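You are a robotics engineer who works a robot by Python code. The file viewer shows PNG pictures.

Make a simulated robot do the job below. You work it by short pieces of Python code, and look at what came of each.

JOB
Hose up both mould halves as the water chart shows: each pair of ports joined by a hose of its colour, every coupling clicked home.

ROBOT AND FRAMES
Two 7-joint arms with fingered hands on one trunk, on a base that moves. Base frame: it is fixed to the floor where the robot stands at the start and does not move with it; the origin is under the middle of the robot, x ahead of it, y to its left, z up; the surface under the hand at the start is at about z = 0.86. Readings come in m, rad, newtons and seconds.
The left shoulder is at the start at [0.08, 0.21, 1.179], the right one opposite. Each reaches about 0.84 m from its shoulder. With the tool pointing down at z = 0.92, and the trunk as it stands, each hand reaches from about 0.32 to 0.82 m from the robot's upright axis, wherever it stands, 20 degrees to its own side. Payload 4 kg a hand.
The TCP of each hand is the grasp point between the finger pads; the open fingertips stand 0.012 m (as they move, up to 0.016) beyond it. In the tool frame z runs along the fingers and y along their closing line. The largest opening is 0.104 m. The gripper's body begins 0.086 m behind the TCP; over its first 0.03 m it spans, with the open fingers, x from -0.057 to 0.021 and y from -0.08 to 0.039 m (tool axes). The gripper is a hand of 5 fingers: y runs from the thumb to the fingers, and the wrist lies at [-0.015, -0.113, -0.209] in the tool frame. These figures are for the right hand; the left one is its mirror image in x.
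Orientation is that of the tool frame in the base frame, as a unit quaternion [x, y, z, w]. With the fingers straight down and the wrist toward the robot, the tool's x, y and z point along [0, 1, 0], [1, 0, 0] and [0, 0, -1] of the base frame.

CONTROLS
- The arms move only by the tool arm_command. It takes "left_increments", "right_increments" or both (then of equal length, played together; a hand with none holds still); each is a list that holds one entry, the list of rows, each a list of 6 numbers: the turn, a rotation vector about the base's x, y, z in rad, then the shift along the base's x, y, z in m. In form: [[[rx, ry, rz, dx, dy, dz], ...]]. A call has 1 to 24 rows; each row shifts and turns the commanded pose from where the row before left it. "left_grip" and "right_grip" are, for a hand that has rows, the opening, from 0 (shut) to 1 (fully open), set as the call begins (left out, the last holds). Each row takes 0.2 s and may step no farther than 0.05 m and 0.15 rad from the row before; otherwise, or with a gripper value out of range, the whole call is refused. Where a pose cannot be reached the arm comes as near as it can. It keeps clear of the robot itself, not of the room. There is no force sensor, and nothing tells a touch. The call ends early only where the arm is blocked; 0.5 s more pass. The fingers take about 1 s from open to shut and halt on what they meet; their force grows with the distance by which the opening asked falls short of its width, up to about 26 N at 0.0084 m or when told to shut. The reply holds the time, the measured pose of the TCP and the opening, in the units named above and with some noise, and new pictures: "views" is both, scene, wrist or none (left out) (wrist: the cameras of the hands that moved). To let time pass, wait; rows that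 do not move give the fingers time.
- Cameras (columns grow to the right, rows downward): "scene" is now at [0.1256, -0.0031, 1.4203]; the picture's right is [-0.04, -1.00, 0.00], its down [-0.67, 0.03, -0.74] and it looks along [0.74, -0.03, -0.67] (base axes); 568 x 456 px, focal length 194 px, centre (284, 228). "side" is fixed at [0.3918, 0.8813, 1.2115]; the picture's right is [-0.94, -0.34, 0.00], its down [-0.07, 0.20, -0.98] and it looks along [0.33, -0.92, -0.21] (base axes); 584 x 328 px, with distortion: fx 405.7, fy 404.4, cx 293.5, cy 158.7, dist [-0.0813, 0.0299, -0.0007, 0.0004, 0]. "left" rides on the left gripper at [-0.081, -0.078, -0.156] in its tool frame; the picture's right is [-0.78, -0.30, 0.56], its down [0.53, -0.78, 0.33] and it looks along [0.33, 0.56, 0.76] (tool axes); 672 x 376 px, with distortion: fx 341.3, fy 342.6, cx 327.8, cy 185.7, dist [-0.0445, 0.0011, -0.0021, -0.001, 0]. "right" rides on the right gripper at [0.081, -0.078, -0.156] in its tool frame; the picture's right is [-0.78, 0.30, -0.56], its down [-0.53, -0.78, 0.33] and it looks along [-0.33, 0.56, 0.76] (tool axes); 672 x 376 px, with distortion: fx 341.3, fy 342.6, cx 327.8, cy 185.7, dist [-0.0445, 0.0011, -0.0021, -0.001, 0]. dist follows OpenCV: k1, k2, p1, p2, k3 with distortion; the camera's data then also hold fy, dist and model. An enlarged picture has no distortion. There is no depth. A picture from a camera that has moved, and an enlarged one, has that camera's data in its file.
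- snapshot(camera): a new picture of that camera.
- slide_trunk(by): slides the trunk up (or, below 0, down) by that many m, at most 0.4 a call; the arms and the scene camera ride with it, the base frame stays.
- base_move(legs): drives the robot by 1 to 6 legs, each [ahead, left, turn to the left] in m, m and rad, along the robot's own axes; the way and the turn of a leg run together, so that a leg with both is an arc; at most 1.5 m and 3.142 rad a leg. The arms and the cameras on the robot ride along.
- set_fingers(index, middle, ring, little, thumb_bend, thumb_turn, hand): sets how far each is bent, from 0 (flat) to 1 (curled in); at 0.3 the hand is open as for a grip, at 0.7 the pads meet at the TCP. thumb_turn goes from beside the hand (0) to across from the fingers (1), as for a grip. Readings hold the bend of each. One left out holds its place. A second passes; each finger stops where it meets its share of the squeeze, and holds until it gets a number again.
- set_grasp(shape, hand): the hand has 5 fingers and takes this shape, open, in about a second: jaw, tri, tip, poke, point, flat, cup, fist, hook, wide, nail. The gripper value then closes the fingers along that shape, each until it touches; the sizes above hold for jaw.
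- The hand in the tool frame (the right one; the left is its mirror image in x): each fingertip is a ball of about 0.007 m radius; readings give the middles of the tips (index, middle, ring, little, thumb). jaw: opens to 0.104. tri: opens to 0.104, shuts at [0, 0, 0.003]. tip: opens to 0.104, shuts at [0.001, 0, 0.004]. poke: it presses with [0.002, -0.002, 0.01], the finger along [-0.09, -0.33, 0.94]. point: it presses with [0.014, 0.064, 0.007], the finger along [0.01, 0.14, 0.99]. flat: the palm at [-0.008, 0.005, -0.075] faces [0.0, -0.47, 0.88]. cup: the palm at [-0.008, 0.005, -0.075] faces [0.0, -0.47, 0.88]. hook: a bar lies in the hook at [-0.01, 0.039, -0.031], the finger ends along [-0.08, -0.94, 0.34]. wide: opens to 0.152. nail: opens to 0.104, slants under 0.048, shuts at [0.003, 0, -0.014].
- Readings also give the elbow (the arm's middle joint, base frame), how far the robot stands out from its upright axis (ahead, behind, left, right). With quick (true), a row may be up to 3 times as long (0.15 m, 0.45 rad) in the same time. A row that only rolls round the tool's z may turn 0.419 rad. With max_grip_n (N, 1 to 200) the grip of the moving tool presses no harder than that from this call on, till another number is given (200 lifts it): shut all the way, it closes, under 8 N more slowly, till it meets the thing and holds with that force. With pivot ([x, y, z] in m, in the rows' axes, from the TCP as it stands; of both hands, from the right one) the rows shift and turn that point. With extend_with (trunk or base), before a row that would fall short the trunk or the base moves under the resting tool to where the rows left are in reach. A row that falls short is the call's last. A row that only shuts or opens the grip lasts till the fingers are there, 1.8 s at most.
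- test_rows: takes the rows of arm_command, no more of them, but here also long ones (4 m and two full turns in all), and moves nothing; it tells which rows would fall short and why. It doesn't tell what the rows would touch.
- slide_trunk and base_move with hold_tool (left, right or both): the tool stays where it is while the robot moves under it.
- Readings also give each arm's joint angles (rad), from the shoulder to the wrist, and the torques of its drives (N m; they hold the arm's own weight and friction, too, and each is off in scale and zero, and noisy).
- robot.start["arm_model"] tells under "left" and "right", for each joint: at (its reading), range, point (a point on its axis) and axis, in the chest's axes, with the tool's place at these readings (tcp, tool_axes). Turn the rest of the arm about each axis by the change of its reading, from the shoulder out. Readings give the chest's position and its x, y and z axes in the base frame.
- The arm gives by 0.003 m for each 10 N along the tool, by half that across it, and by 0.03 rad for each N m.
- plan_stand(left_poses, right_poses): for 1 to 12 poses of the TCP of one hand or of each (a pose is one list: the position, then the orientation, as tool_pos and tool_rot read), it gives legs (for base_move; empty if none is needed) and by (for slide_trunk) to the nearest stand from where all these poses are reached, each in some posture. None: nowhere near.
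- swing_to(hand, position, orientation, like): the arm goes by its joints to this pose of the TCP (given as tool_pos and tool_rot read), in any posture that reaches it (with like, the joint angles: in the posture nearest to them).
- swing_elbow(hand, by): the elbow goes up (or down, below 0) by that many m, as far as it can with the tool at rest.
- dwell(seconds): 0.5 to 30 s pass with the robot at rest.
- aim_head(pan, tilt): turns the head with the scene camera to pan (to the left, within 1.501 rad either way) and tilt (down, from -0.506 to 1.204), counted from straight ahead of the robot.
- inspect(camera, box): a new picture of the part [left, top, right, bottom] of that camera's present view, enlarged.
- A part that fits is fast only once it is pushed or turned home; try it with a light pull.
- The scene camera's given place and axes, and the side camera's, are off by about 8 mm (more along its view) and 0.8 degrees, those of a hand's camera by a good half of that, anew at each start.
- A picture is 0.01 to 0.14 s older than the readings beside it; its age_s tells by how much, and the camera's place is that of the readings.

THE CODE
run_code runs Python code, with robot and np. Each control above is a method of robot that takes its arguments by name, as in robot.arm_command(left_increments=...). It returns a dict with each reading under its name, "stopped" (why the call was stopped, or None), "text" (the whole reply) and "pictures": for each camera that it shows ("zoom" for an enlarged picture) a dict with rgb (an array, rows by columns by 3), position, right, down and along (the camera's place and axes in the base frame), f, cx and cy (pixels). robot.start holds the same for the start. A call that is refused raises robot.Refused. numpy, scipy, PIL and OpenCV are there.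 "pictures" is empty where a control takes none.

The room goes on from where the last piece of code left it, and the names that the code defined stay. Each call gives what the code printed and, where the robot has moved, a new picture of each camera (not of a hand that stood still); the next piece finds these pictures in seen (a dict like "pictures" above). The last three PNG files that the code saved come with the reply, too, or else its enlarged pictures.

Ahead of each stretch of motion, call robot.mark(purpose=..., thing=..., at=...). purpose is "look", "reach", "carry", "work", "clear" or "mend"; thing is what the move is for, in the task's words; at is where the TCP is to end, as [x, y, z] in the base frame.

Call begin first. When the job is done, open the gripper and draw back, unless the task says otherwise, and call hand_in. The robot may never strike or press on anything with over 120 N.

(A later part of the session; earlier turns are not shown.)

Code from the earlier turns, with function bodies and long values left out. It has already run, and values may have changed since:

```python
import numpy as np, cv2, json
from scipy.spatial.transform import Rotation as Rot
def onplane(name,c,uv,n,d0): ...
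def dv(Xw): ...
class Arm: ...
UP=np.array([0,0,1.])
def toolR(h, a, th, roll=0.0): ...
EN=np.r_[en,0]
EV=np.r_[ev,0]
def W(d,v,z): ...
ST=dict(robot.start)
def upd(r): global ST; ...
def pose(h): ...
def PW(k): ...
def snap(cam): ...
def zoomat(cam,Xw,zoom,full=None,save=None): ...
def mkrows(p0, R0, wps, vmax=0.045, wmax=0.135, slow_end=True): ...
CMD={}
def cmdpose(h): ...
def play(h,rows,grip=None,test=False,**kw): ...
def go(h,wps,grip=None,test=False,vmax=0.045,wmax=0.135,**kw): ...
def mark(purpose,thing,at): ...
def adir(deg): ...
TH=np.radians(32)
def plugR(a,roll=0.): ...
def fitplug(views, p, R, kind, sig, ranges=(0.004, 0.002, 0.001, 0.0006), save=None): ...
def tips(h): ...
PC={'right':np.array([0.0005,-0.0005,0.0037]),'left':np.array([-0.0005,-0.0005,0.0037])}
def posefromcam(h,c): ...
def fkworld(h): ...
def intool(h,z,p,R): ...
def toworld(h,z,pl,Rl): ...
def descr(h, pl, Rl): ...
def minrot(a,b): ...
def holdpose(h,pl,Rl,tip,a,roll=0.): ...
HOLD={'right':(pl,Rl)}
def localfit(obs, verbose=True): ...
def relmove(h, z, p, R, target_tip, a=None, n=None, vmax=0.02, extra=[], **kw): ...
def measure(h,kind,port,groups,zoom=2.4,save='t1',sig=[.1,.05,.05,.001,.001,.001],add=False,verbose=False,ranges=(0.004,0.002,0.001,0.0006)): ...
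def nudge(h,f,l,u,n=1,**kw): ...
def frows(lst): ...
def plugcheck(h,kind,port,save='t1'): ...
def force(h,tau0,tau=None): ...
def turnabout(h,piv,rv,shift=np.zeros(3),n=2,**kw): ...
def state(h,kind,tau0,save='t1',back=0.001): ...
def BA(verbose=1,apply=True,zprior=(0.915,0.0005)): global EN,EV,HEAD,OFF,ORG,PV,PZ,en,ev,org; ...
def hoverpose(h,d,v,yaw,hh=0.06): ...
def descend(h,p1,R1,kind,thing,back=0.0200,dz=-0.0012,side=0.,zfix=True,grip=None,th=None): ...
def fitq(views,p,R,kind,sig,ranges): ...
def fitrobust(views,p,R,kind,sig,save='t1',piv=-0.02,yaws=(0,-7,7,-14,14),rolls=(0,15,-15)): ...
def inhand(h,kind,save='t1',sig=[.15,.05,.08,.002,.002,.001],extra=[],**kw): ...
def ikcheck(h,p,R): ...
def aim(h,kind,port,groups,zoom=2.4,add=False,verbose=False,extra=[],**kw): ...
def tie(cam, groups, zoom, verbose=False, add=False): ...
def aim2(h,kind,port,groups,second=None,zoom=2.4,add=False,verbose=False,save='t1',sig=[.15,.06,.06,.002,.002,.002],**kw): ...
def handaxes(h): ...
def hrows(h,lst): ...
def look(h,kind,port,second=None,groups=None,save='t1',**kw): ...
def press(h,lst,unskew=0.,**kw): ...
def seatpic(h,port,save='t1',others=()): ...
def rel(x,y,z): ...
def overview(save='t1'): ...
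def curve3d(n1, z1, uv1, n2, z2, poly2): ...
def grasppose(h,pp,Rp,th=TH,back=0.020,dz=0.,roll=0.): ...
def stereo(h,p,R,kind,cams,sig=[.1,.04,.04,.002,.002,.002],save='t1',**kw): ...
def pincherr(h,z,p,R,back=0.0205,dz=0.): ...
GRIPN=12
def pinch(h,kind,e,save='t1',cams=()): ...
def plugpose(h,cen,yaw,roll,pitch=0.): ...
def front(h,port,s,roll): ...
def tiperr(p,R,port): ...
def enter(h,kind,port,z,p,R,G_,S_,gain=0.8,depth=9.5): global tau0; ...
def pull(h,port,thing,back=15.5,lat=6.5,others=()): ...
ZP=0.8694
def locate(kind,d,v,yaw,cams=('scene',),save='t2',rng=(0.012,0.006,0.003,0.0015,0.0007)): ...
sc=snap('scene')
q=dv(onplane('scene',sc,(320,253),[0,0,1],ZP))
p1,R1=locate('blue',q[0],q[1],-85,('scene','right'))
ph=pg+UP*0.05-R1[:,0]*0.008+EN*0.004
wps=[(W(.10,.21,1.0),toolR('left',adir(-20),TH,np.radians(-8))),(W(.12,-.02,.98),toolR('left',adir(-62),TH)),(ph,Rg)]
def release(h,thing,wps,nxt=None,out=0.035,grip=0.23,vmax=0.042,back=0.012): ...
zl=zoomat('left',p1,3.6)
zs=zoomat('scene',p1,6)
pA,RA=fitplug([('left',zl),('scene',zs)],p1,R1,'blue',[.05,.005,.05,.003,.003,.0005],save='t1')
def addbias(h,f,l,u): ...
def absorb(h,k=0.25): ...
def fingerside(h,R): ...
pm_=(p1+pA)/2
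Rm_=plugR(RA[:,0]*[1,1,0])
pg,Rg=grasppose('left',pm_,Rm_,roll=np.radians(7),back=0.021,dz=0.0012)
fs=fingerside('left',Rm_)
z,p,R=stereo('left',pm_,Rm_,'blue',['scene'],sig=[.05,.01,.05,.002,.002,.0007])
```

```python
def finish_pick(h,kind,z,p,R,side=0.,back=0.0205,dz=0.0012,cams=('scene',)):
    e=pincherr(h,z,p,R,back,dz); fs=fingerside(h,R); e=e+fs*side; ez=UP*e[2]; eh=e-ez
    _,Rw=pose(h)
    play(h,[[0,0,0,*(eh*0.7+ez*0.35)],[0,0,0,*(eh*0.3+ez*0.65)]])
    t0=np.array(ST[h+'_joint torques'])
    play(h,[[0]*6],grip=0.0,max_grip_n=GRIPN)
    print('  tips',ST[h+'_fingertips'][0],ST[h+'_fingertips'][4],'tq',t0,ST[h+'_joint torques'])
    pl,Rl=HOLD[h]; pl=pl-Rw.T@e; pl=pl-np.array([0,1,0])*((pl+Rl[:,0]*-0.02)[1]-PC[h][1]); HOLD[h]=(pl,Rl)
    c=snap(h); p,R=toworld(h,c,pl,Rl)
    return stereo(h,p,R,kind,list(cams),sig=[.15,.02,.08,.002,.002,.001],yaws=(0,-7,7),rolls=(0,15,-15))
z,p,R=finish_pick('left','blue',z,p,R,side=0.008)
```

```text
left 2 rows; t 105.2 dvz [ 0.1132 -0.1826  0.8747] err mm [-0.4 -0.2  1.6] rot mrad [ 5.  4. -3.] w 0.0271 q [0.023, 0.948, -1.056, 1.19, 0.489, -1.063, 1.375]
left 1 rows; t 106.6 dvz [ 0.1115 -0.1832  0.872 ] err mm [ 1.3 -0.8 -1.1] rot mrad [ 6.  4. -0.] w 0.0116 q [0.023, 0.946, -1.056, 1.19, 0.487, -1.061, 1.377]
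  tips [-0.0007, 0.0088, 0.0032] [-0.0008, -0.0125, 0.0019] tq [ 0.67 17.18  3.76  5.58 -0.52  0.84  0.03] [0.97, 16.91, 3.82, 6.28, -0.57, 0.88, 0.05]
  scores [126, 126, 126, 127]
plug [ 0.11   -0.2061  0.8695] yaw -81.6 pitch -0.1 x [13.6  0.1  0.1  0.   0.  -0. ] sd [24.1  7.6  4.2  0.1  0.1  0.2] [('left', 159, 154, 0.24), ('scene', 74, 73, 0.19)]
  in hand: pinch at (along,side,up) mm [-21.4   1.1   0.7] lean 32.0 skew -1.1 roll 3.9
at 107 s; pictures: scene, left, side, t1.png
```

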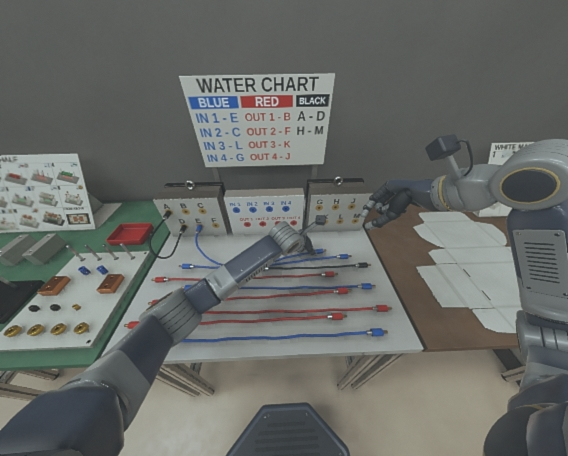

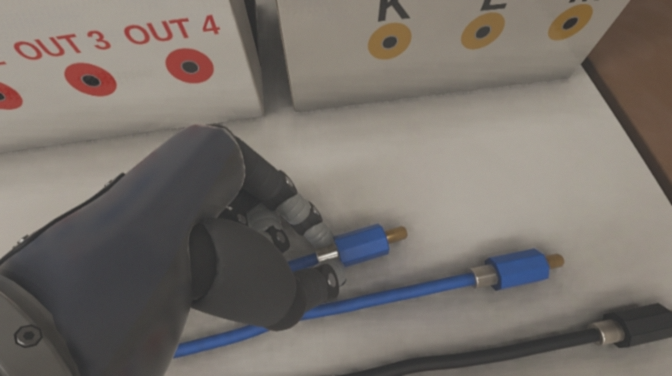

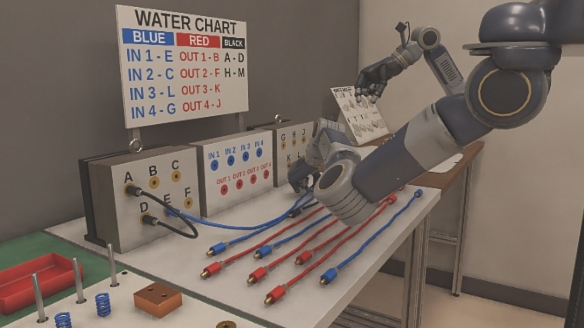

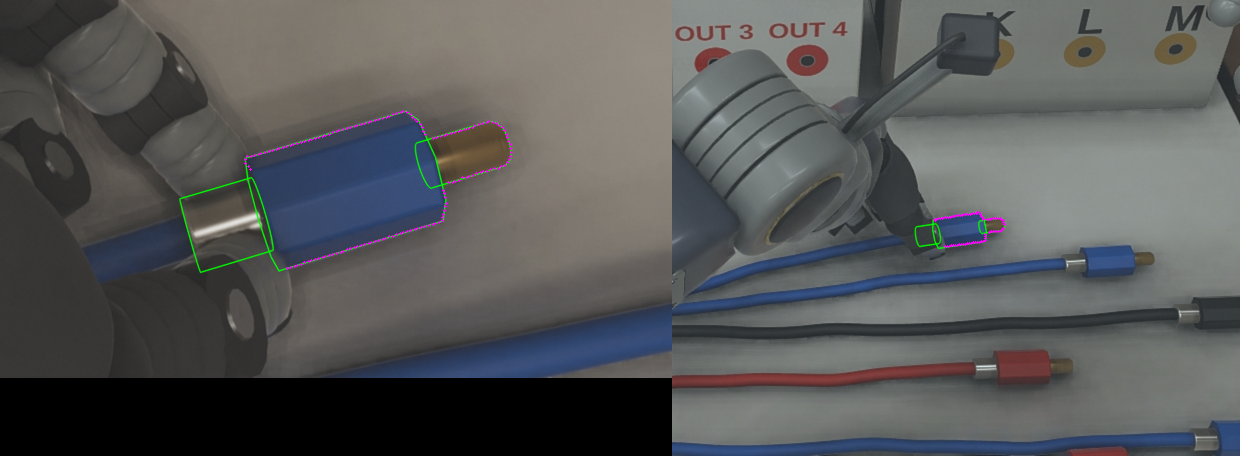

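```python
p0,R0=cmdpose('left')
wps=[(p0+UP*0.03,R0),plugpose('left',W(.115,-.15,.99),-68,5,10),plugpose('left',W(.10,-.02,1.035),-33,5,10),plugpose('left',W(.06,.075,1.0),-6,5,2),front('left','I1',0.014,5)]
print([ikcheck('left',*w) for w in wps])
mark('carry','blue hose, right coupling to port IN 1',wps[-1][0])
go('left',wps,test=True)
```

```text
[(array([ 0.02,  0.98, -1.03,  1.22,  0.51, -1.12,  1.37]), np.float64(0.0), np.float64(0.89)), (array([ 0.18,  0.93, -0.97,  1.58,  0.37, -1.31,  1.62]), np.float64(0.0), np.float64(0.7)), (array([ 0.18,  0.95, -0.87,  1.73,  0.04, -1.8 ,  1.96]), np.float64(0.0), np.float64(0.21)), (array([ 0.1 ,  1.01, -0.76,  1.4 , -0.11, -1.97,  2.11]), np.float64(0.0), np.float64(0.04)), (array([ 0.06,  1.05, -0.73,  1.24, -0.12, -1.95,  2.17]), np.float64(0.0), np.float64(0.06))]
13 every row is in reach
left fingertips at the last pose, as now bent (base frame): [[0.835, 0.075, 0.985], [0.798, 0.073, 1.025], [0.78, 0.073, 1.024], [0.767, 0.075, 1.024], [0.829, 0.054, 0.987]]
at 107 s; pictures: scene, side
```

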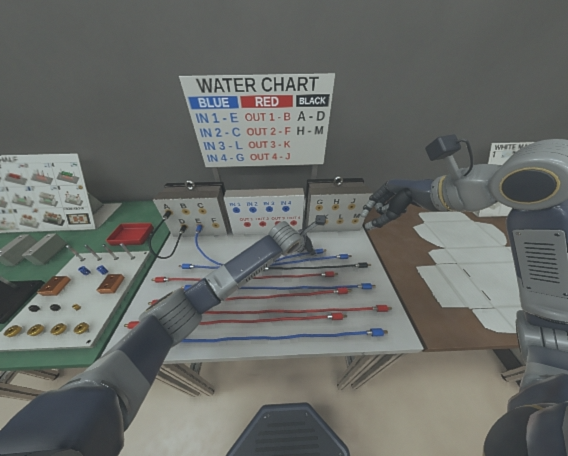

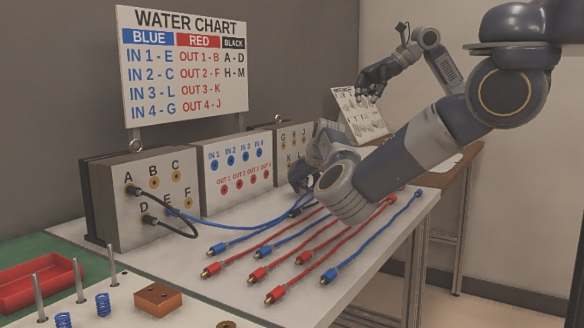

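```python
mark('carry','blue hose, right coupling to port IN 1',wps[-1][0])
c0=np.array(ST['chest position']); r=upd(robot.slide_trunk(by=0.08)); print(ST['chest position'],ST['trunk travel left (down, up)'],dv(pose('left')[0]))
for h in list(CMD): CMD[h]=(CMD[h][0]+UP*0.08,CMD[h][1])
wps=[plugpose('left',W(.115,-.14,1.0),-66,8,10),plugpose('left',W(.10,-.02,1.035),-33,10,10),plugpose('left',W(.06,.075,1.0),-6,12,2),front('left','I1',0.014,12)]
print([ikcheck('left',*w) for w in wps])
r=go('left',wps,vmax=0.035,wmax=0.12); absorb('left')
G_=[['I1','O1'],['I2','O2'],['I3']]; S_=[('side',[['I1','O1','I2']],6),('right',[['I1','O1','I2','O2']],4)]
z,p,R=aim2('left','blue','I1',G_,S_,yaws=(0,-7,7,-14,14),add=True)
```

```text
[0.1743, 0.0494, 1.2619] [-0.637, 0.203] [ 0.1116 -0.1822  0.9522]
[(array([ 0.23,  0.79, -1.03,  1.52,  0.3 , -1.18,  1.62]), np.float64(0.0), np.float64(0.83)), (array([ 0.26,  0.75, -0.92,  1.69,  0.  , -1.6 ,  1.99]), np.float64(0.0), np.float64(0.41)), (array([ 0.16,  0.84, -0.77,  1.4 , -0.09, -1.78,  2.2 ]), np.float64(0.0), np.float64(0.23)), (array([ 0.11,  0.89, -0.73,  1.24, -0.09, -1.77,  2.26]), np.float64(0.0), np.float64(0.24))]
left 14 rows; t 111.4 dvz [0.0664 0.0932 0.9905] err mm [-0.5  0.8  2.3] rot mrad [-4. -3. -2.] w 0.0064 q [0.159, 0.909, -0.815, 1.264, -0.024, -1.784, 2.3]
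  tie left ['I1', 'O1', 'I2', 'O2'] shift [1.3 0.9 0.7] rot [-0.6 -0.6 -0.6] res 0.5
  tie side ['I1', 'O1'] shift [ 0.  -0.1 -0.1] rot [-0.2  0.1 -0. ] res 0.1
  tie right ['I1', 'O1', 'I2', 'O2'] shift [ 0.6  0.5 -0. ] rot [ 0.4  0.  -0. ] res 0.2
  scores [125, 122, 129, 118]
plug [0.044  0.0912 0.9893] yaw 2.8 pitch 11.7 x [-25.4  -3.3  -1.1   0.    0.1  -0.1] sd [19.   5.3  3.3  0.   0.1  0.1] [('left', 171, 165, 0.25), ('side', 71, 63, 0.39), ('right', 130, 92, 0.38)]
  in hand: pinch at (along,side,up) mm [-21.9   0.8   1.5] lean 20.0 skew -0.7 roll 3.7
  TIP - PORT (fwd,left,up) mm [-16.49   2.39   9.81]
at 111 s; pictures: scene, right, left, side, t1.png
```

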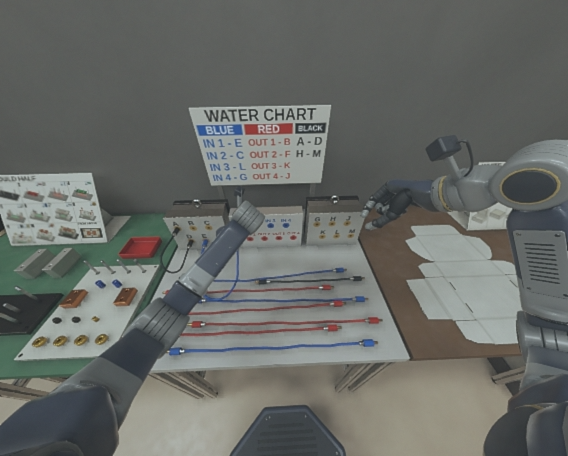

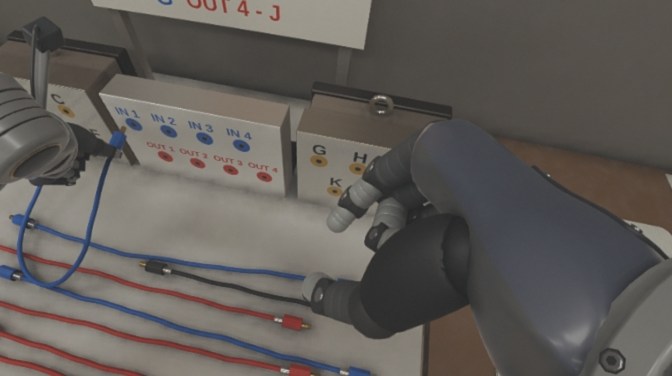

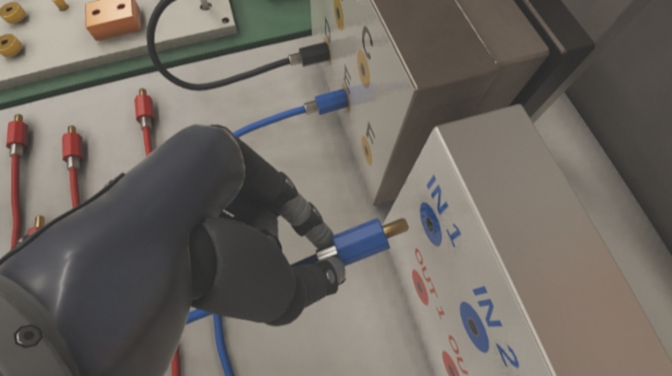

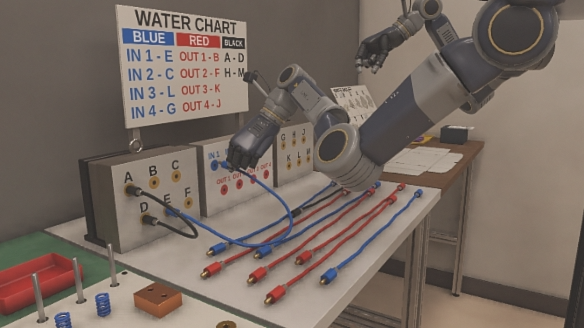

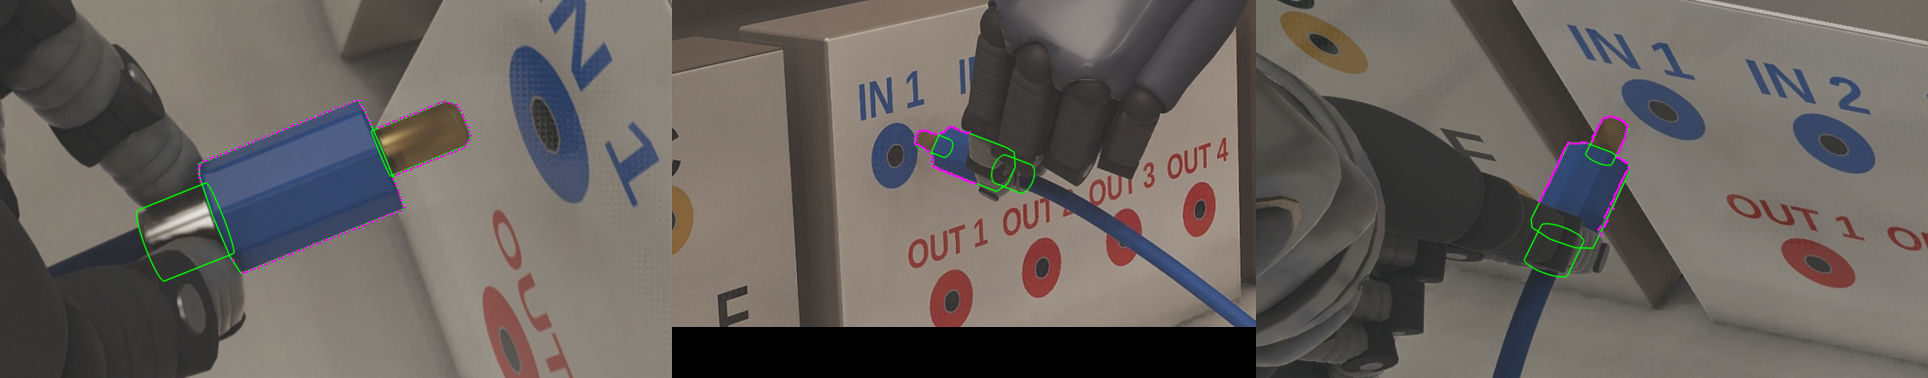

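```python
GRIPN=17
a_=EN*np.cos(np.radians(2))+UP*np.sin(np.radians(2))
rows=relmove('left',z,p,R,PW('I1')-EN*0.004,a=a_,vmax=0.008)
pc_,Rc=cmdpose('left')
for w in rows: pc_=pc_+w[3:]; Rc=Rot.from_rotvec(w[:3]).as_matrix()@Rc
print(ikcheck('left',pc_,Rc))
mark('work','blue coupling into port IN 1',pc_+EN*0.02)
r=play('left',rows,grip=0.0,max_grip_n=GRIPN)
z,p,R=aim2('left','blue','I1',G_,S_)
print(ST['left_fingertips'])
```

```text
(array([ 0.07,  1.02, -0.7 ,  1.03,  0.04, -1.79,  2.13]), np.float64(0.0), np.float64(0.21))
left 2 rows; t 112.4 dvz [0.0544 0.0922 0.9895] err mm [-0.6 -0.5  1.7] rot mrad [-3.  4. -2.] w 0.0052 q [0.096, 1.031, -0.754, 1.058, 0.091, -1.81, 2.157]
  tie left ['I1', 'O1', 'I2', 'O2'] shift [1.5 0.9 0.5] rot [ 1.6 -0.5  0.3] res 0.3
  tie side ['I1', 'O1'] shift [ 0.  -0.1 -0.1] rot [-0.2  0.1 -0. ] res 0.1
  tie right ['I1', 'O1', 'I2', 'O2'] shift [ 0.5  0.4 -0. ] rot [ 0.4 -0.  -0. ] res 0.2
  scores [120, 119, 122, 116]
plug [0.0318 0.0892 0.9855] yaw -0.4 pitch 4.7 x [-11.4  -1.8  -0.8  -0.    0.   -0. ] sd [17.2  6.6  4.1  0.   0.   0.1] [('left', 166, 155, 0.29), ('side', 41, 39, 0.26), ('right', 98, 86, 0.43)]
  in hand: pinch at (along,side,up) mm [-22.1   0.7   1.6] lean 17.3 skew -1.6 roll 5.6
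  TIP - PORT (fwd,left,up) mm [-3.81 -1.07  2.54]
[[-0.0014, 0.0087, 0.0043], [0.0084, -0.002, -0.058], [0.0263, -0.0044, -0.0655], [0.0365, -0.0065, -0.0715], [-0.0008, -0.0112, 0.0034]]
at 112 s; pictures: scene, left, side, t1.png
```

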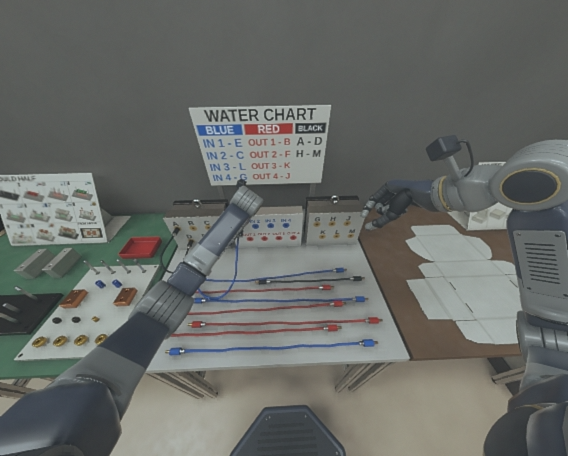

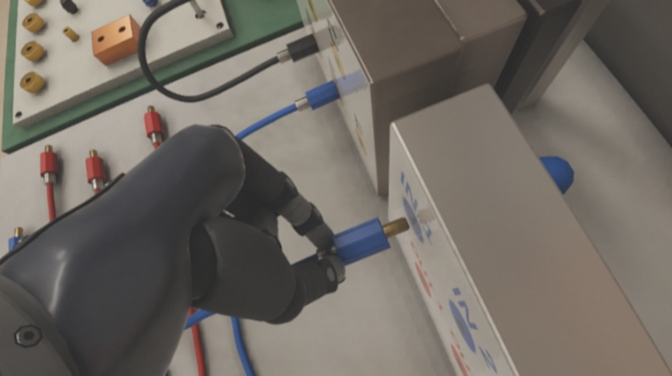

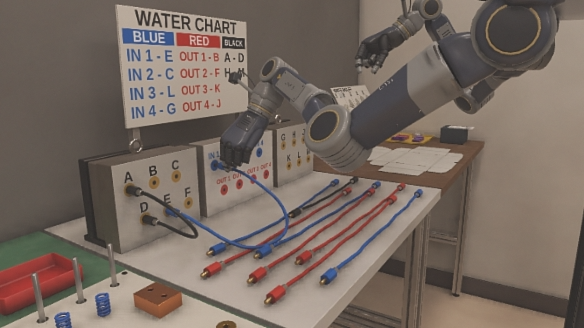

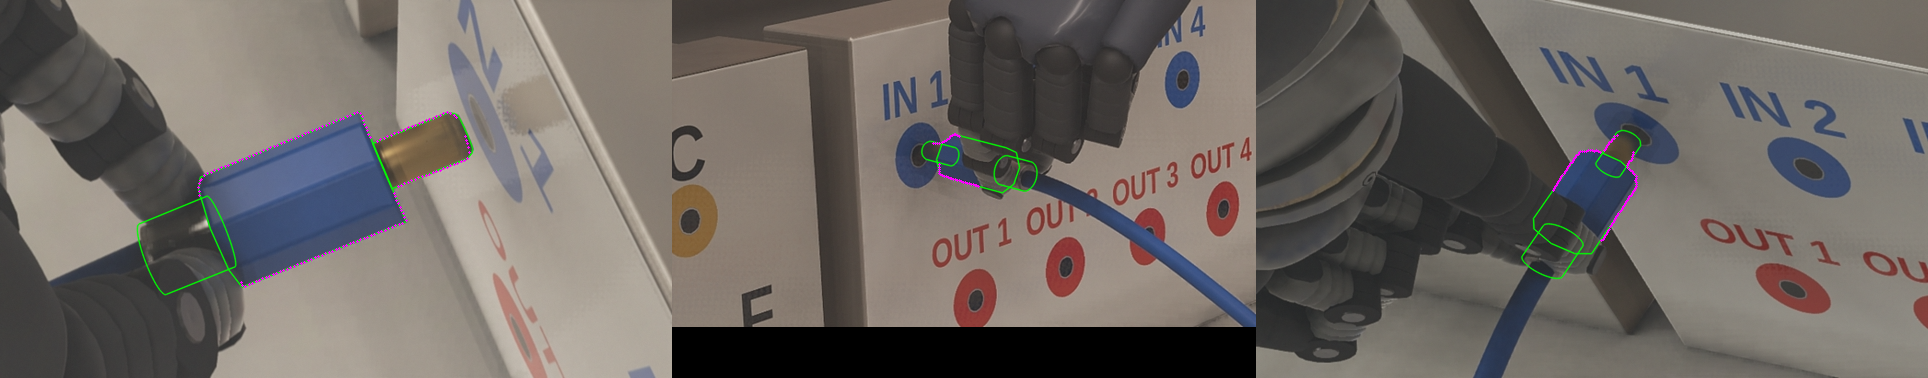

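```python
tau0=ST['left_joint torques']
r=play('left',frows([(2.0,1.0,-3.4),(3.5,0,-0.2),(3.5,0,2.2),(4,0,2.3)]))
z,p,R=look('left','blue','I1',S_,G_)
```

```text
left 4 rows; t 113.8 dvz [0.0474 0.0967 0.9879] err mm [-6.6  3.  -0.8] rot mrad [ 3. 15.  6.] w 0.0043 q [0.075, 1.065, -0.742, 0.974, 0.094, -1.782, 2.147]
  F fwd,thumbward,handward 15.9 4.1 1.0 idx [-0.0015, 0.01, 0.005] thumb [0.0034, -0.0075, 0.0023]
  tie left ['I1', 'I2'] shift [ 1.5  0.3 -0.3] rot [-0.   0.   0.1] res 0.1
  tie side ['I1', 'O1'] shift [ 0.2 -0.4 -0.2] rot [-0.3 -0.4  0.2] res 0.4
  tie right ['I1', 'O1', 'I2', 'O2'] shift [-0.5  0.4 -0.1] rot [ 0.2  0.  -0. ] res 0.1
  scores [116, 116, 117, 115]
plug [0.0282 0.0936 0.9817] yaw -7.2 pitch 1.8 x [-2.6  0.2  0.2  0.  -0.  -0. ] sd [16.8  6.5  4.3  0.1  0.1  0.1] [('left', 149, 144, 0.2), ('side', 30, 29, 0.39), ('right', 91, 73, 0.38)]
  in hand: pinch at (along,side,up) mm [-18.5  -2.    2.2] lean 20.9 skew -8.4 roll 7.1
  TIP - PORT (fwd,left,up) mm [-0.32 -0.01 -2.6 ]
  rear is off (thumbward,handward) deg -7.4 -0.3
at 114 s; pictures: scene, left, side, t1.png
```

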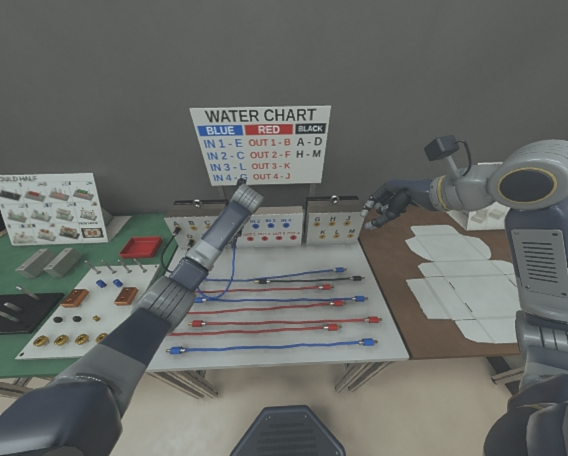

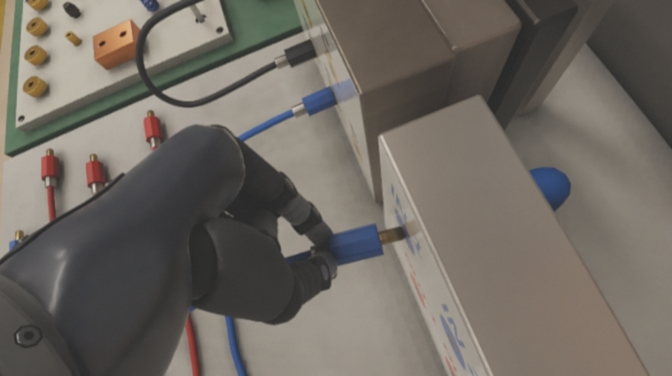

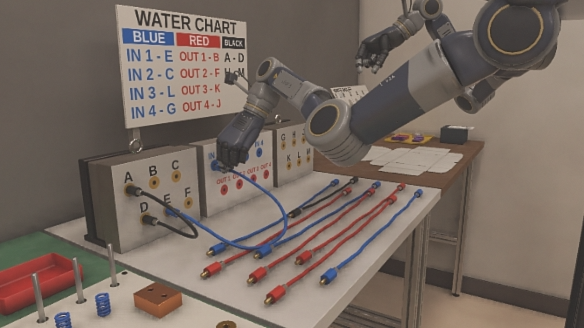

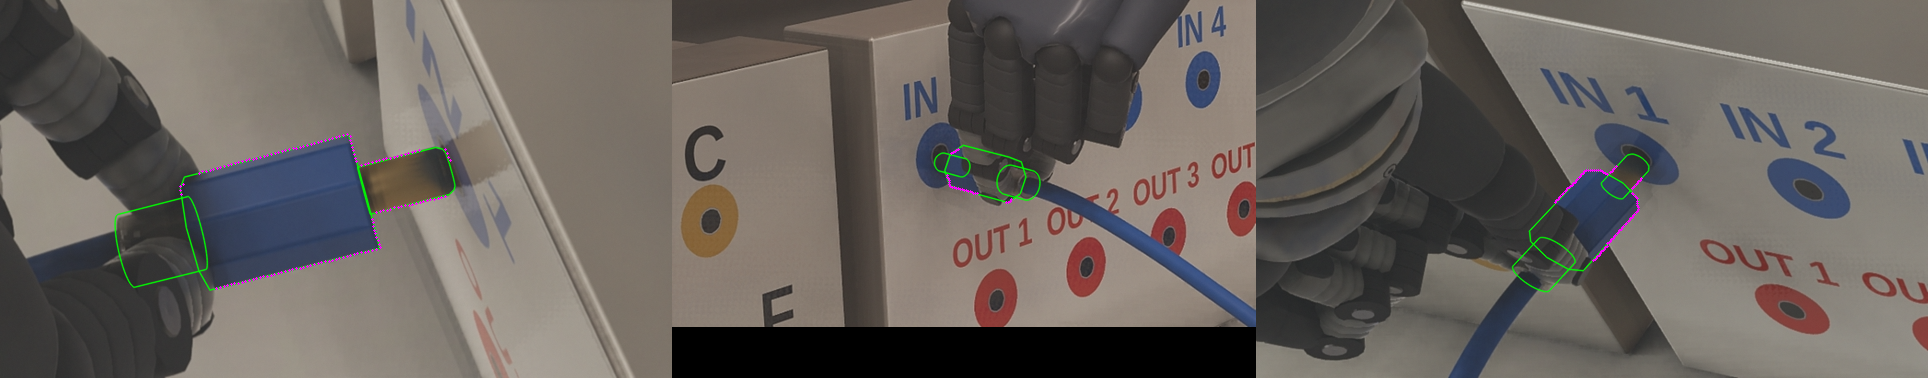

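```python
mark('mend','blue coupling at port IN 1, line up again',cmdpose('left')[0]-EN*0.011)
r=play('left',frows([(-6,0,0),(-5,0.5,0.8)]))
z,p,R=look('left','blue','I1',S_,G_)
```

```text
left 2 rows; t 115.6 dvz [0.0507 0.0942 0.9903] err mm [1.1 0.  0.8] rot mrad [-1. -0. -3.] w 0.003 q [0.094, 1.037, -0.747, 1.047, 0.082, -1.805, 2.15]
  F fwd,thumbward,handward -1.4 0.2 0.6 idx [-0.0005, 0.0092, 0.0034] thumb [0.0005, -0.0097, 0.0028]
  tie left ['I1', 'O1', 'I2', 'O2'] shift [ 1.1  1.6 -0.8] rot [-0.9  0.8 -0.8] res 1.3
  tie side ['I1', 'O1'] shift [ 0.  -0.1 -0.1] rot [-0.2  0.   0. ] res 0.2
  tie right ['I1', 'O1', 'I2', 'O2'] shift [ 1.  -0.7 -0.3] rot [-0.3 -0.  -0.4] res 0.3
  scores [63, 78, 112, 54]
plug [0.0297 0.0915 0.9853] yaw -0.5 pitch 7.9 x [-3.   4.4  2.9  0.  -0.   0. ] sd [13.6  7.5  5.2  0.1  0.1  0.1] [('left', 159, 139, 0.21), ('side', 38, 31, 0.28), ('right', 99, 61, 0.81)]
  in hand: pinch at (along,side,up) mm [-20.9  -0.1   3.7] lean 14.3 skew -2.4 roll 9.9
  TIP - PORT (fwd,left,up) mm [-1.87  1.11  3.97]
  rear is off (thumbward,handward) deg -2.1 -7.6
at 116 s; pictures: scene, left, side, t1.png
```

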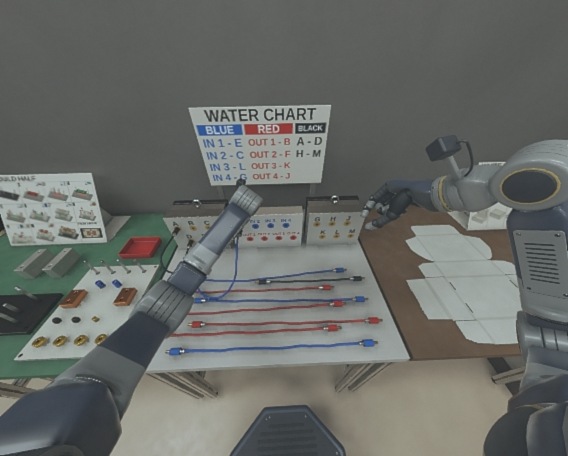

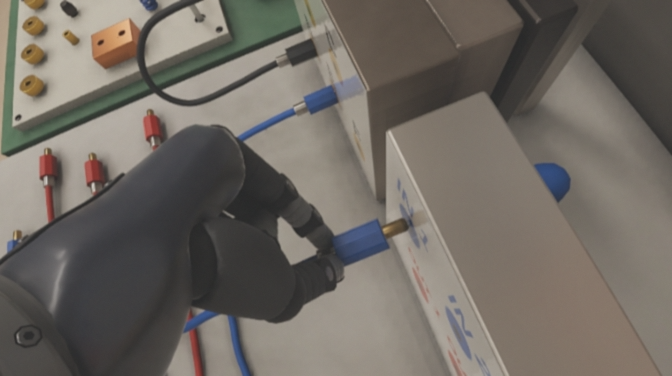

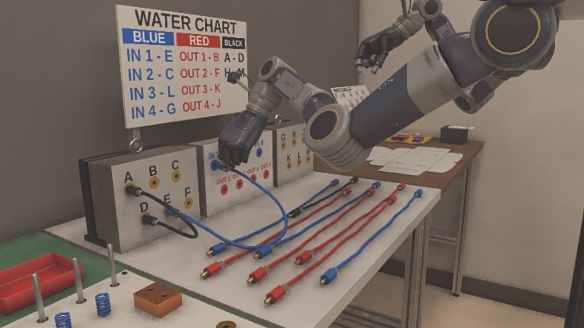

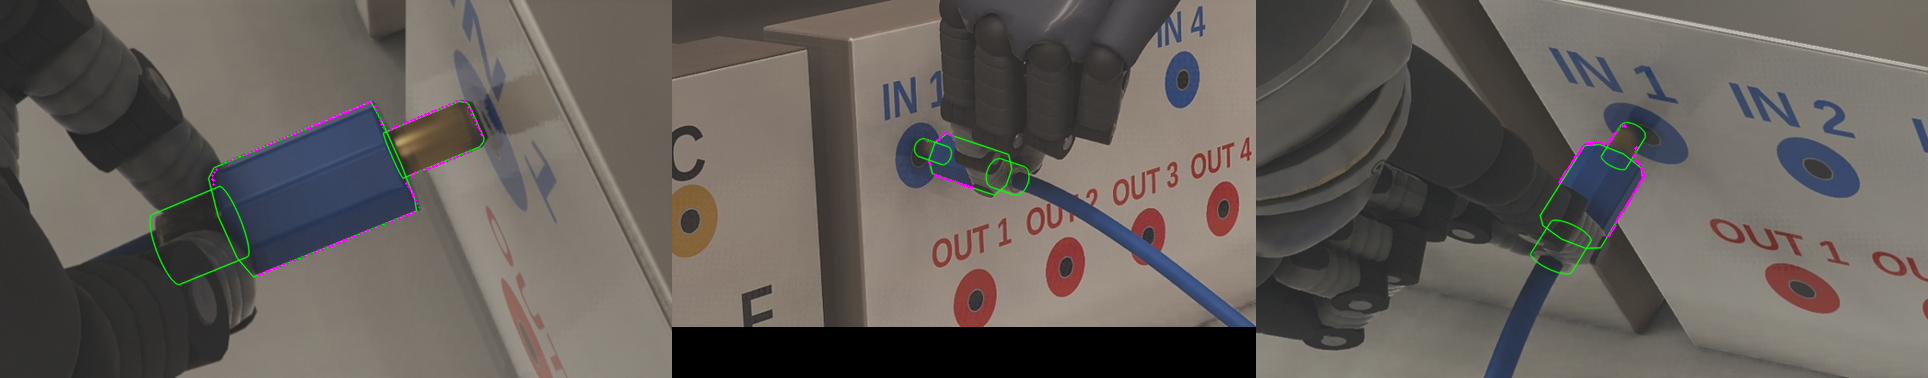

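```python
mark('work','blue coupling into port IN 1',cmdpose('left')[0]+EN*0.016)
r=play('left',frows([(0.3,-1.0,-3.6),(2,0,0),(3,0,0)]))
z,p,R=look('left','blue','I1',S_,G_,rolls=(0,10,-10,20))
```

```text
left 3 rows; t 116.7 dvz [0.0466 0.094  0.9855] err mm [-0.1  0.8 -0.4] rot mrad [ 1.  4. -1.] w 0.0031 q [0.08, 1.044, -0.744, 1.007, 0.082, -1.78, 2.152]
  F fwd,thumbward,handward 2.1 0.5 0.4 idx [-0.0005, 0.0092, 0.0034] thumb [0.0012, -0.0099, 0.0028]
  tie left ['I1', 'I2'] shift [1.2 0.2 0.9] rot [ 0.  -0.  -0.2] res 0.1
  tie side ['I1', 'O1'] shift [ 0.3 -1.2 -0.5] rot [ 0.  -2.5  0.7] res 2.9
  tie right ['O1', 'I2', 'O2'] shift [ 0.2 -0.3  0.5] rot [ 0.4  0.5 -0. ] res 0.3
  scores [59, 58, 57, 55, 104]
plug [0.025  0.0905 0.9813] yaw -1.2 pitch 8.6 x [-1.3  0.5  0.5  0.  -0.   0. ] sd [11.7 10.5  7.5  0.1  0.1  0.1] [('left', 128, 123, 0.16), ('side', 36, 29, 0.81), ('right', 86, 72, 0.19)]
  in hand: pinch at (along,side,up) mm [-21.1  -0.1   3.4] lean 13.7 skew -3.3 roll 10.6
  TIP - PORT (fwd,left,up) mm [ 2.74 -0.24  0.31]
  rear is off (thumbward,handward) deg -2.9 -8.2
at 117 s; pictures: scene, left, side, t1.png
```

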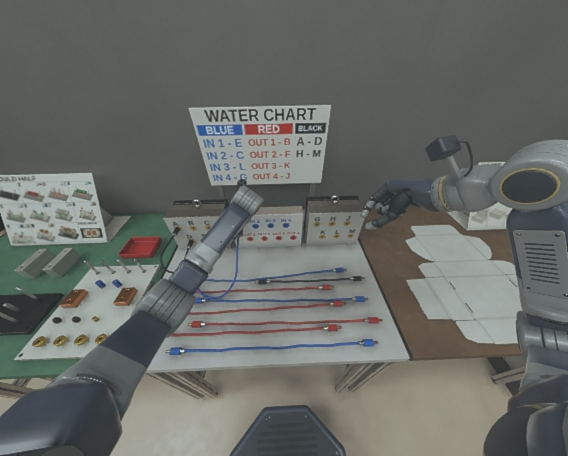

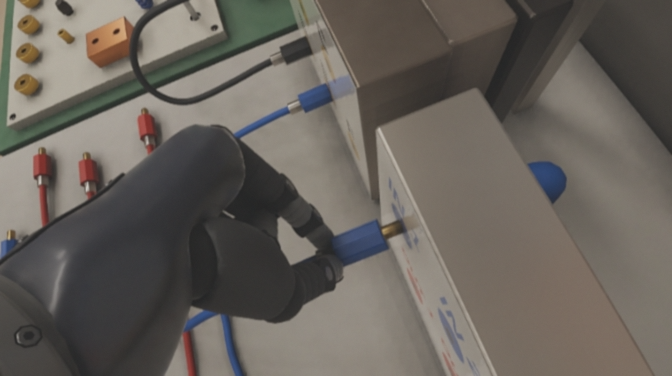

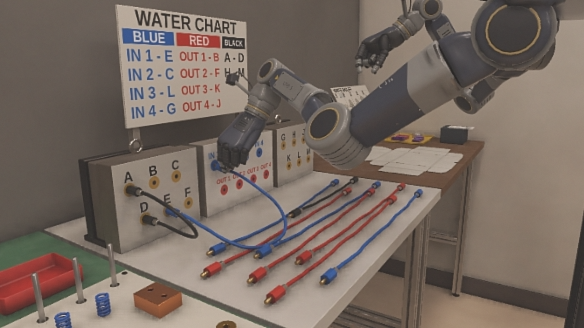

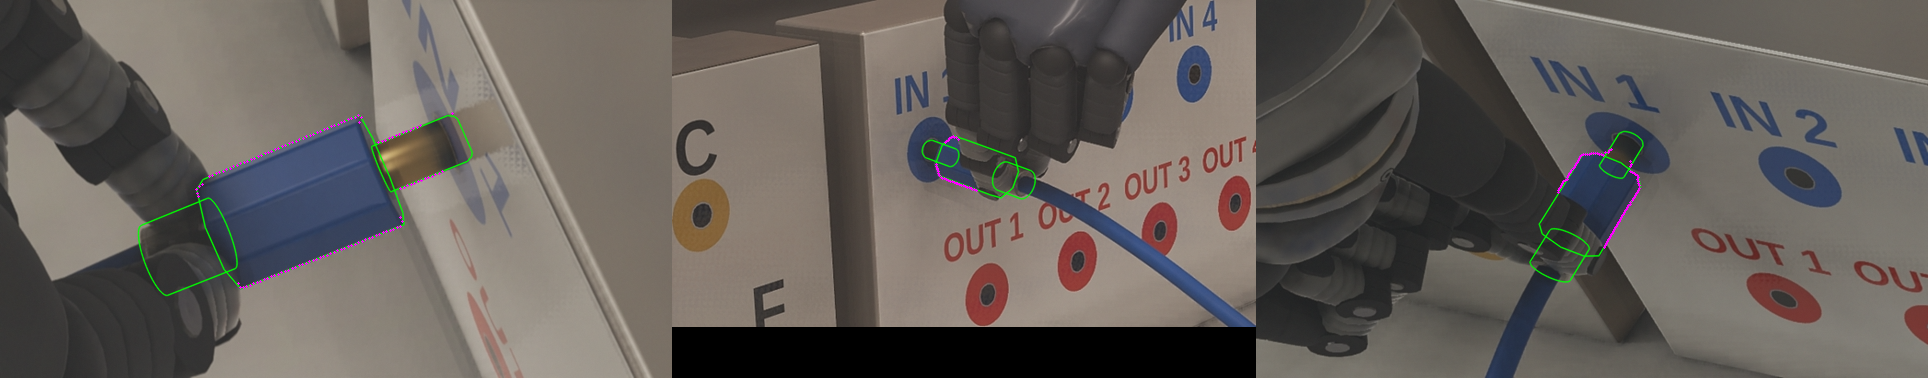

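```python
r=play('left',frows([(0.7,-0.4,2.6),(2,-0.4,2.2),(2.5,-0.2,1.2),(2.5,0,0)]))
z,p,R=look('left','blue','I1',S_,G_,rolls=(0,10,-10,20))
```

```text
left 4 rows; t 118.0 dvz [0.0434 0.0932 0.9934] err mm [-4.6  1.   1.5] rot mrad [3. 8. 3.] w 0.0 q [0.065, 1.075, -0.733, 0.965, 0.089, -1.78, 2.142]
  F fwd,thumbward,handward 11.8 1.8 -1.1 idx [-0.0023, 0.0039, 0.0042] thumb [0.0012, -0.0061, 0.0032]
  tie left ['O1', 'I2'] shift [-0.5  2.4  1. ] rot [0.8 0.2 0.1] res 0.2
  tie side ['I1', 'O1'] shift [ 0.  -0.1 -0.1] rot [-0.2  0.1 -0. ] res 0.1
  tie right ['I1', 'O1', 'I2', 'O2'] shift [-0.1 -0.7 -1.3] rot [ 0.8  0.6 -0.7] res 0.4
  scores [105, 106, 97, 103, 101]
plug [0.0215 0.0892 0.9847] yaw -0.2 pitch 6.8 x [ 0.  0.  0. -0.  0. -0.] sd [12.7 11.5  8.2  0.1  0.1  0.1] [('left', 124, 117, 0.14), ('side', 10, 1, 2.69), ('right', 55, 46, 0.17)]
  in hand: pinch at (along,side,up) mm [-20.4  -0.4   5.9] lean 14.9 skew -2.2 roll 11.1
  TIP - PORT (fwd,left,up) mm [ 6.36 -1.    2.86]
  rear is off (thumbward,handward) deg -1.6 -6.6
at 118 s; pictures: scene, left, side, t1.png
```

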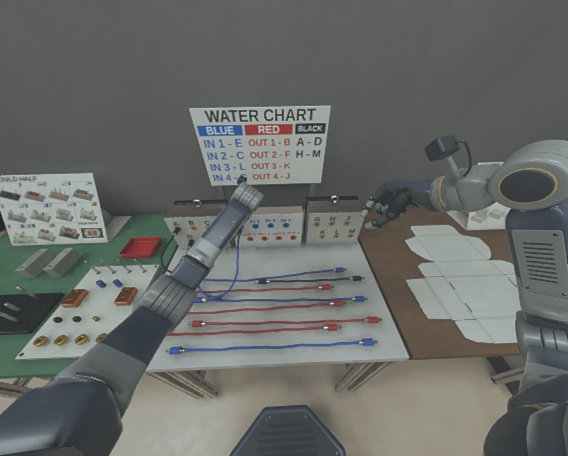

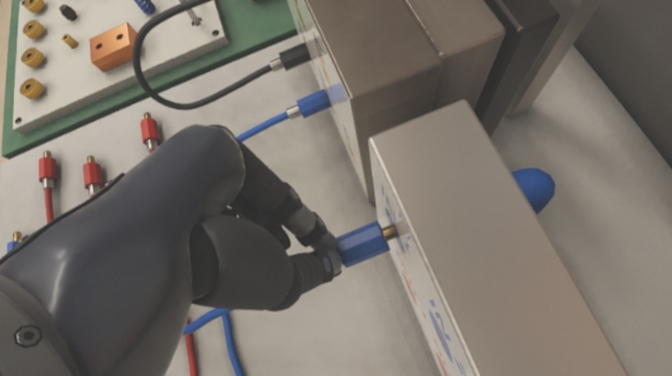

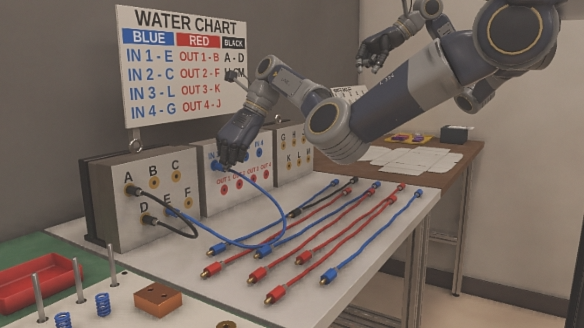

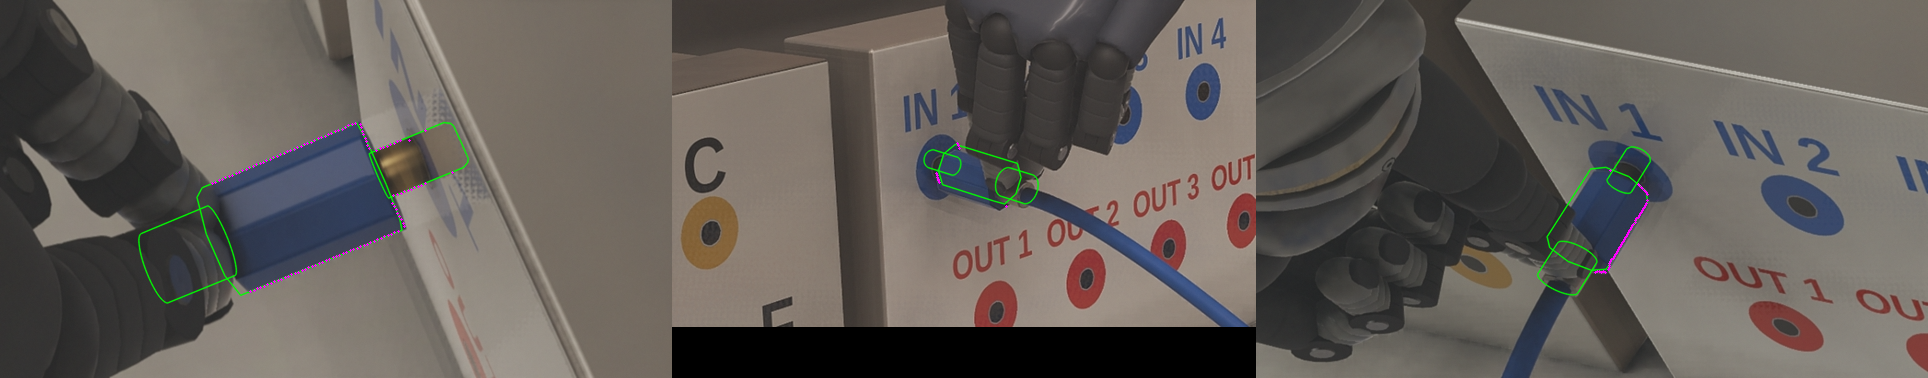

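```python
r=press('left',[(2.5,0.8,-0.3),(3,0.8,-0.7)])
z,p,R=look('left','blue','I1',S_,G_,rolls=(0,10,-10,20),sig=[.15,.08,.06,.002,.002,.004])
```

```text
left 2 rows; t 118.9 dvz [0.0433 0.0929 0.9912] err mm [-10.    2.5  -0. ] rot mrad [ 7. 16.  7.] w 0.0 q [0.052, 1.086, -0.728, 0.932, 0.091, -1.773, 2.14]
  F fwd,thumbward,handward 22.9 2.8 -2.6 idx [-0.0023, 0.0039, 0.0042] thumb [0.0011, -0.0044, 0.0019]
  tie left ['O1', 'I2'] shift [0.8 0.8 1. ] rot [ 0.7 -0.5 -0.1] res 0.4
  tie side ['I1', 'O1'] shift [ 0.  -0.1 -0.1] rot [-0.2  0.1 -0. ] res 0.1
  tie right ['I1', 'O1', 'I2', 'O2'] shift [-1.  -0.4  0.1] rot [0.4 0.7 0. ] res 0.3
  scores [95, 96, 98, 108, 97]
plug [0.0207 0.0899 0.9826] yaw -0.4 pitch 8.4 x [ 4.9 -0.7 -0.1 -0.  -0.  -0. ] sd [14.2  8.2  3.7  0.1  0.   0.1] [('left', 129, 125, 0.17), ('side', 60, 34, 0.45), ('right', 89, 76, 0.33)]
  in hand: pinch at (along,side,up) mm [-20.5   0.3   8.8] lean 12.9 skew -3.1 roll -2.9
  TIP - PORT (fwd,left,up) mm [ 7.08 -0.38  1.47]
  rear is off (thumbward,handward) deg -2.1 -8.1
at 119 s; pictures: scene, side, t1.png
```

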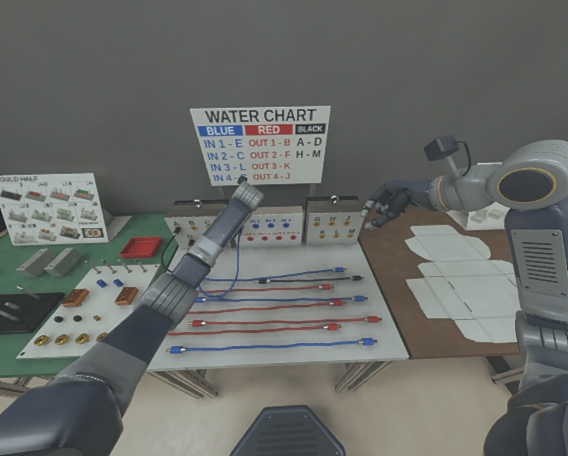

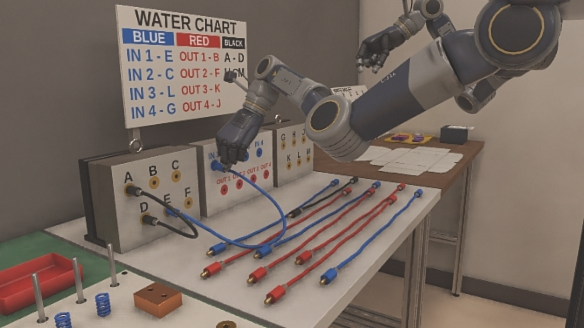

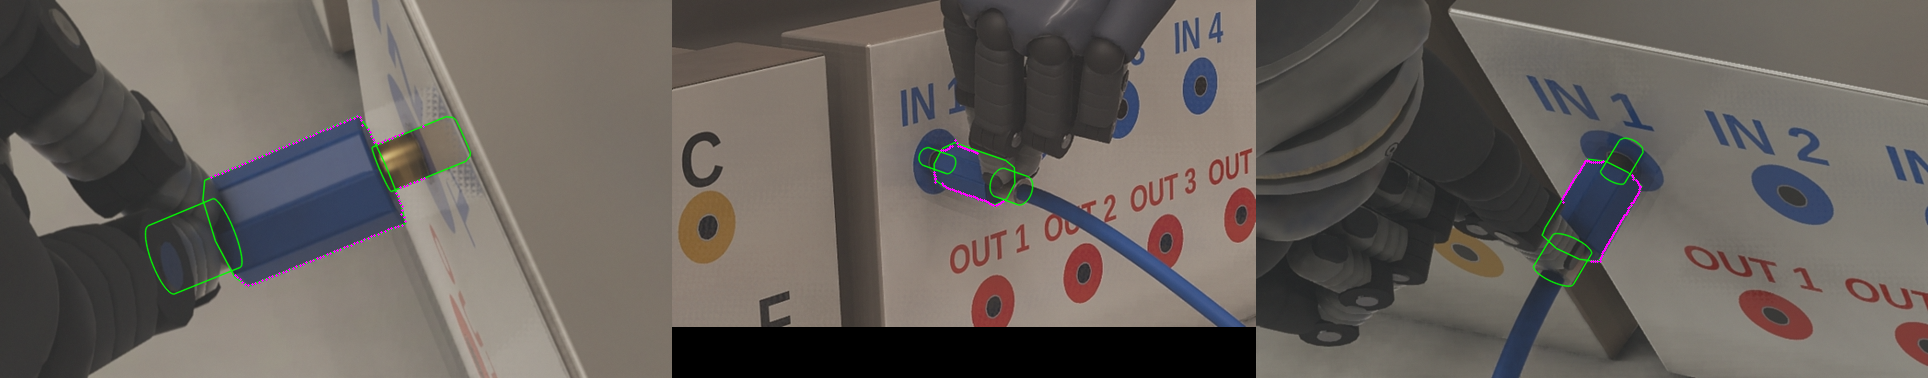

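```python
r=play('left',frows([(-0.5,-0.3,2),(0,-0.3,2),(0.5,0,1.5)]))
z,p,R=look('left','blue','I1',S_,G_,rolls=(0,10,-10,20),sig=[.15,.12,.06,.003,.002,.004])
```

```text
left 3 rows; t 120.0 dvz [0.0372 0.0914 0.9977] err mm [-3.9  1.6  1. ] rot mrad [ 6. 12.  3.] w 0.0 q [0.056, 1.108, -0.752, 0.923, 0.119, -1.77, 2.149]
  F fwd,thumbward,handward 13.1 1.0 -2.2 idx [-0.0023, 0.0039, 0.0042] thumb [0.0026, -0.0052, 0.004]
  no ports seen by left
  tie side ['I1', 'O1'] shift [-0.1  0.1  0. ] rot [-0.1  0.3 -0.1] res 0.2
  tie right ['I1', 'O1', 'I2', 'O2'] shift [-0.8 -1.2  0.2] rot [ 0.3  0.6 -0.6] res 0.6
  scores [79, 78, 78, 73, 73]
plug [0.0125 0.0912 0.9874] yaw -1.7 pitch 11.2 x [ 1.9 -3.6 -1.  -0.   0.  -0. ] sd [16.3 13.8  4.5  0.1  0.   0.1] [('left', 109, 99, 0.29), ('side', 37, 20, 0.78), ('right', 22, 8, 1.15)]
  in hand: pinch at (along,side,up) mm [-20.7  -1.1  11.1] lean 10.7 skew -4.4 roll -9.1
  TIP - PORT (fwd,left,up) mm [15.04  0.28  7.62]
  rear is off (thumbward,handward) deg -3.8 -10.5
at 120 s; pictures: scene, left, side, t1.png
```

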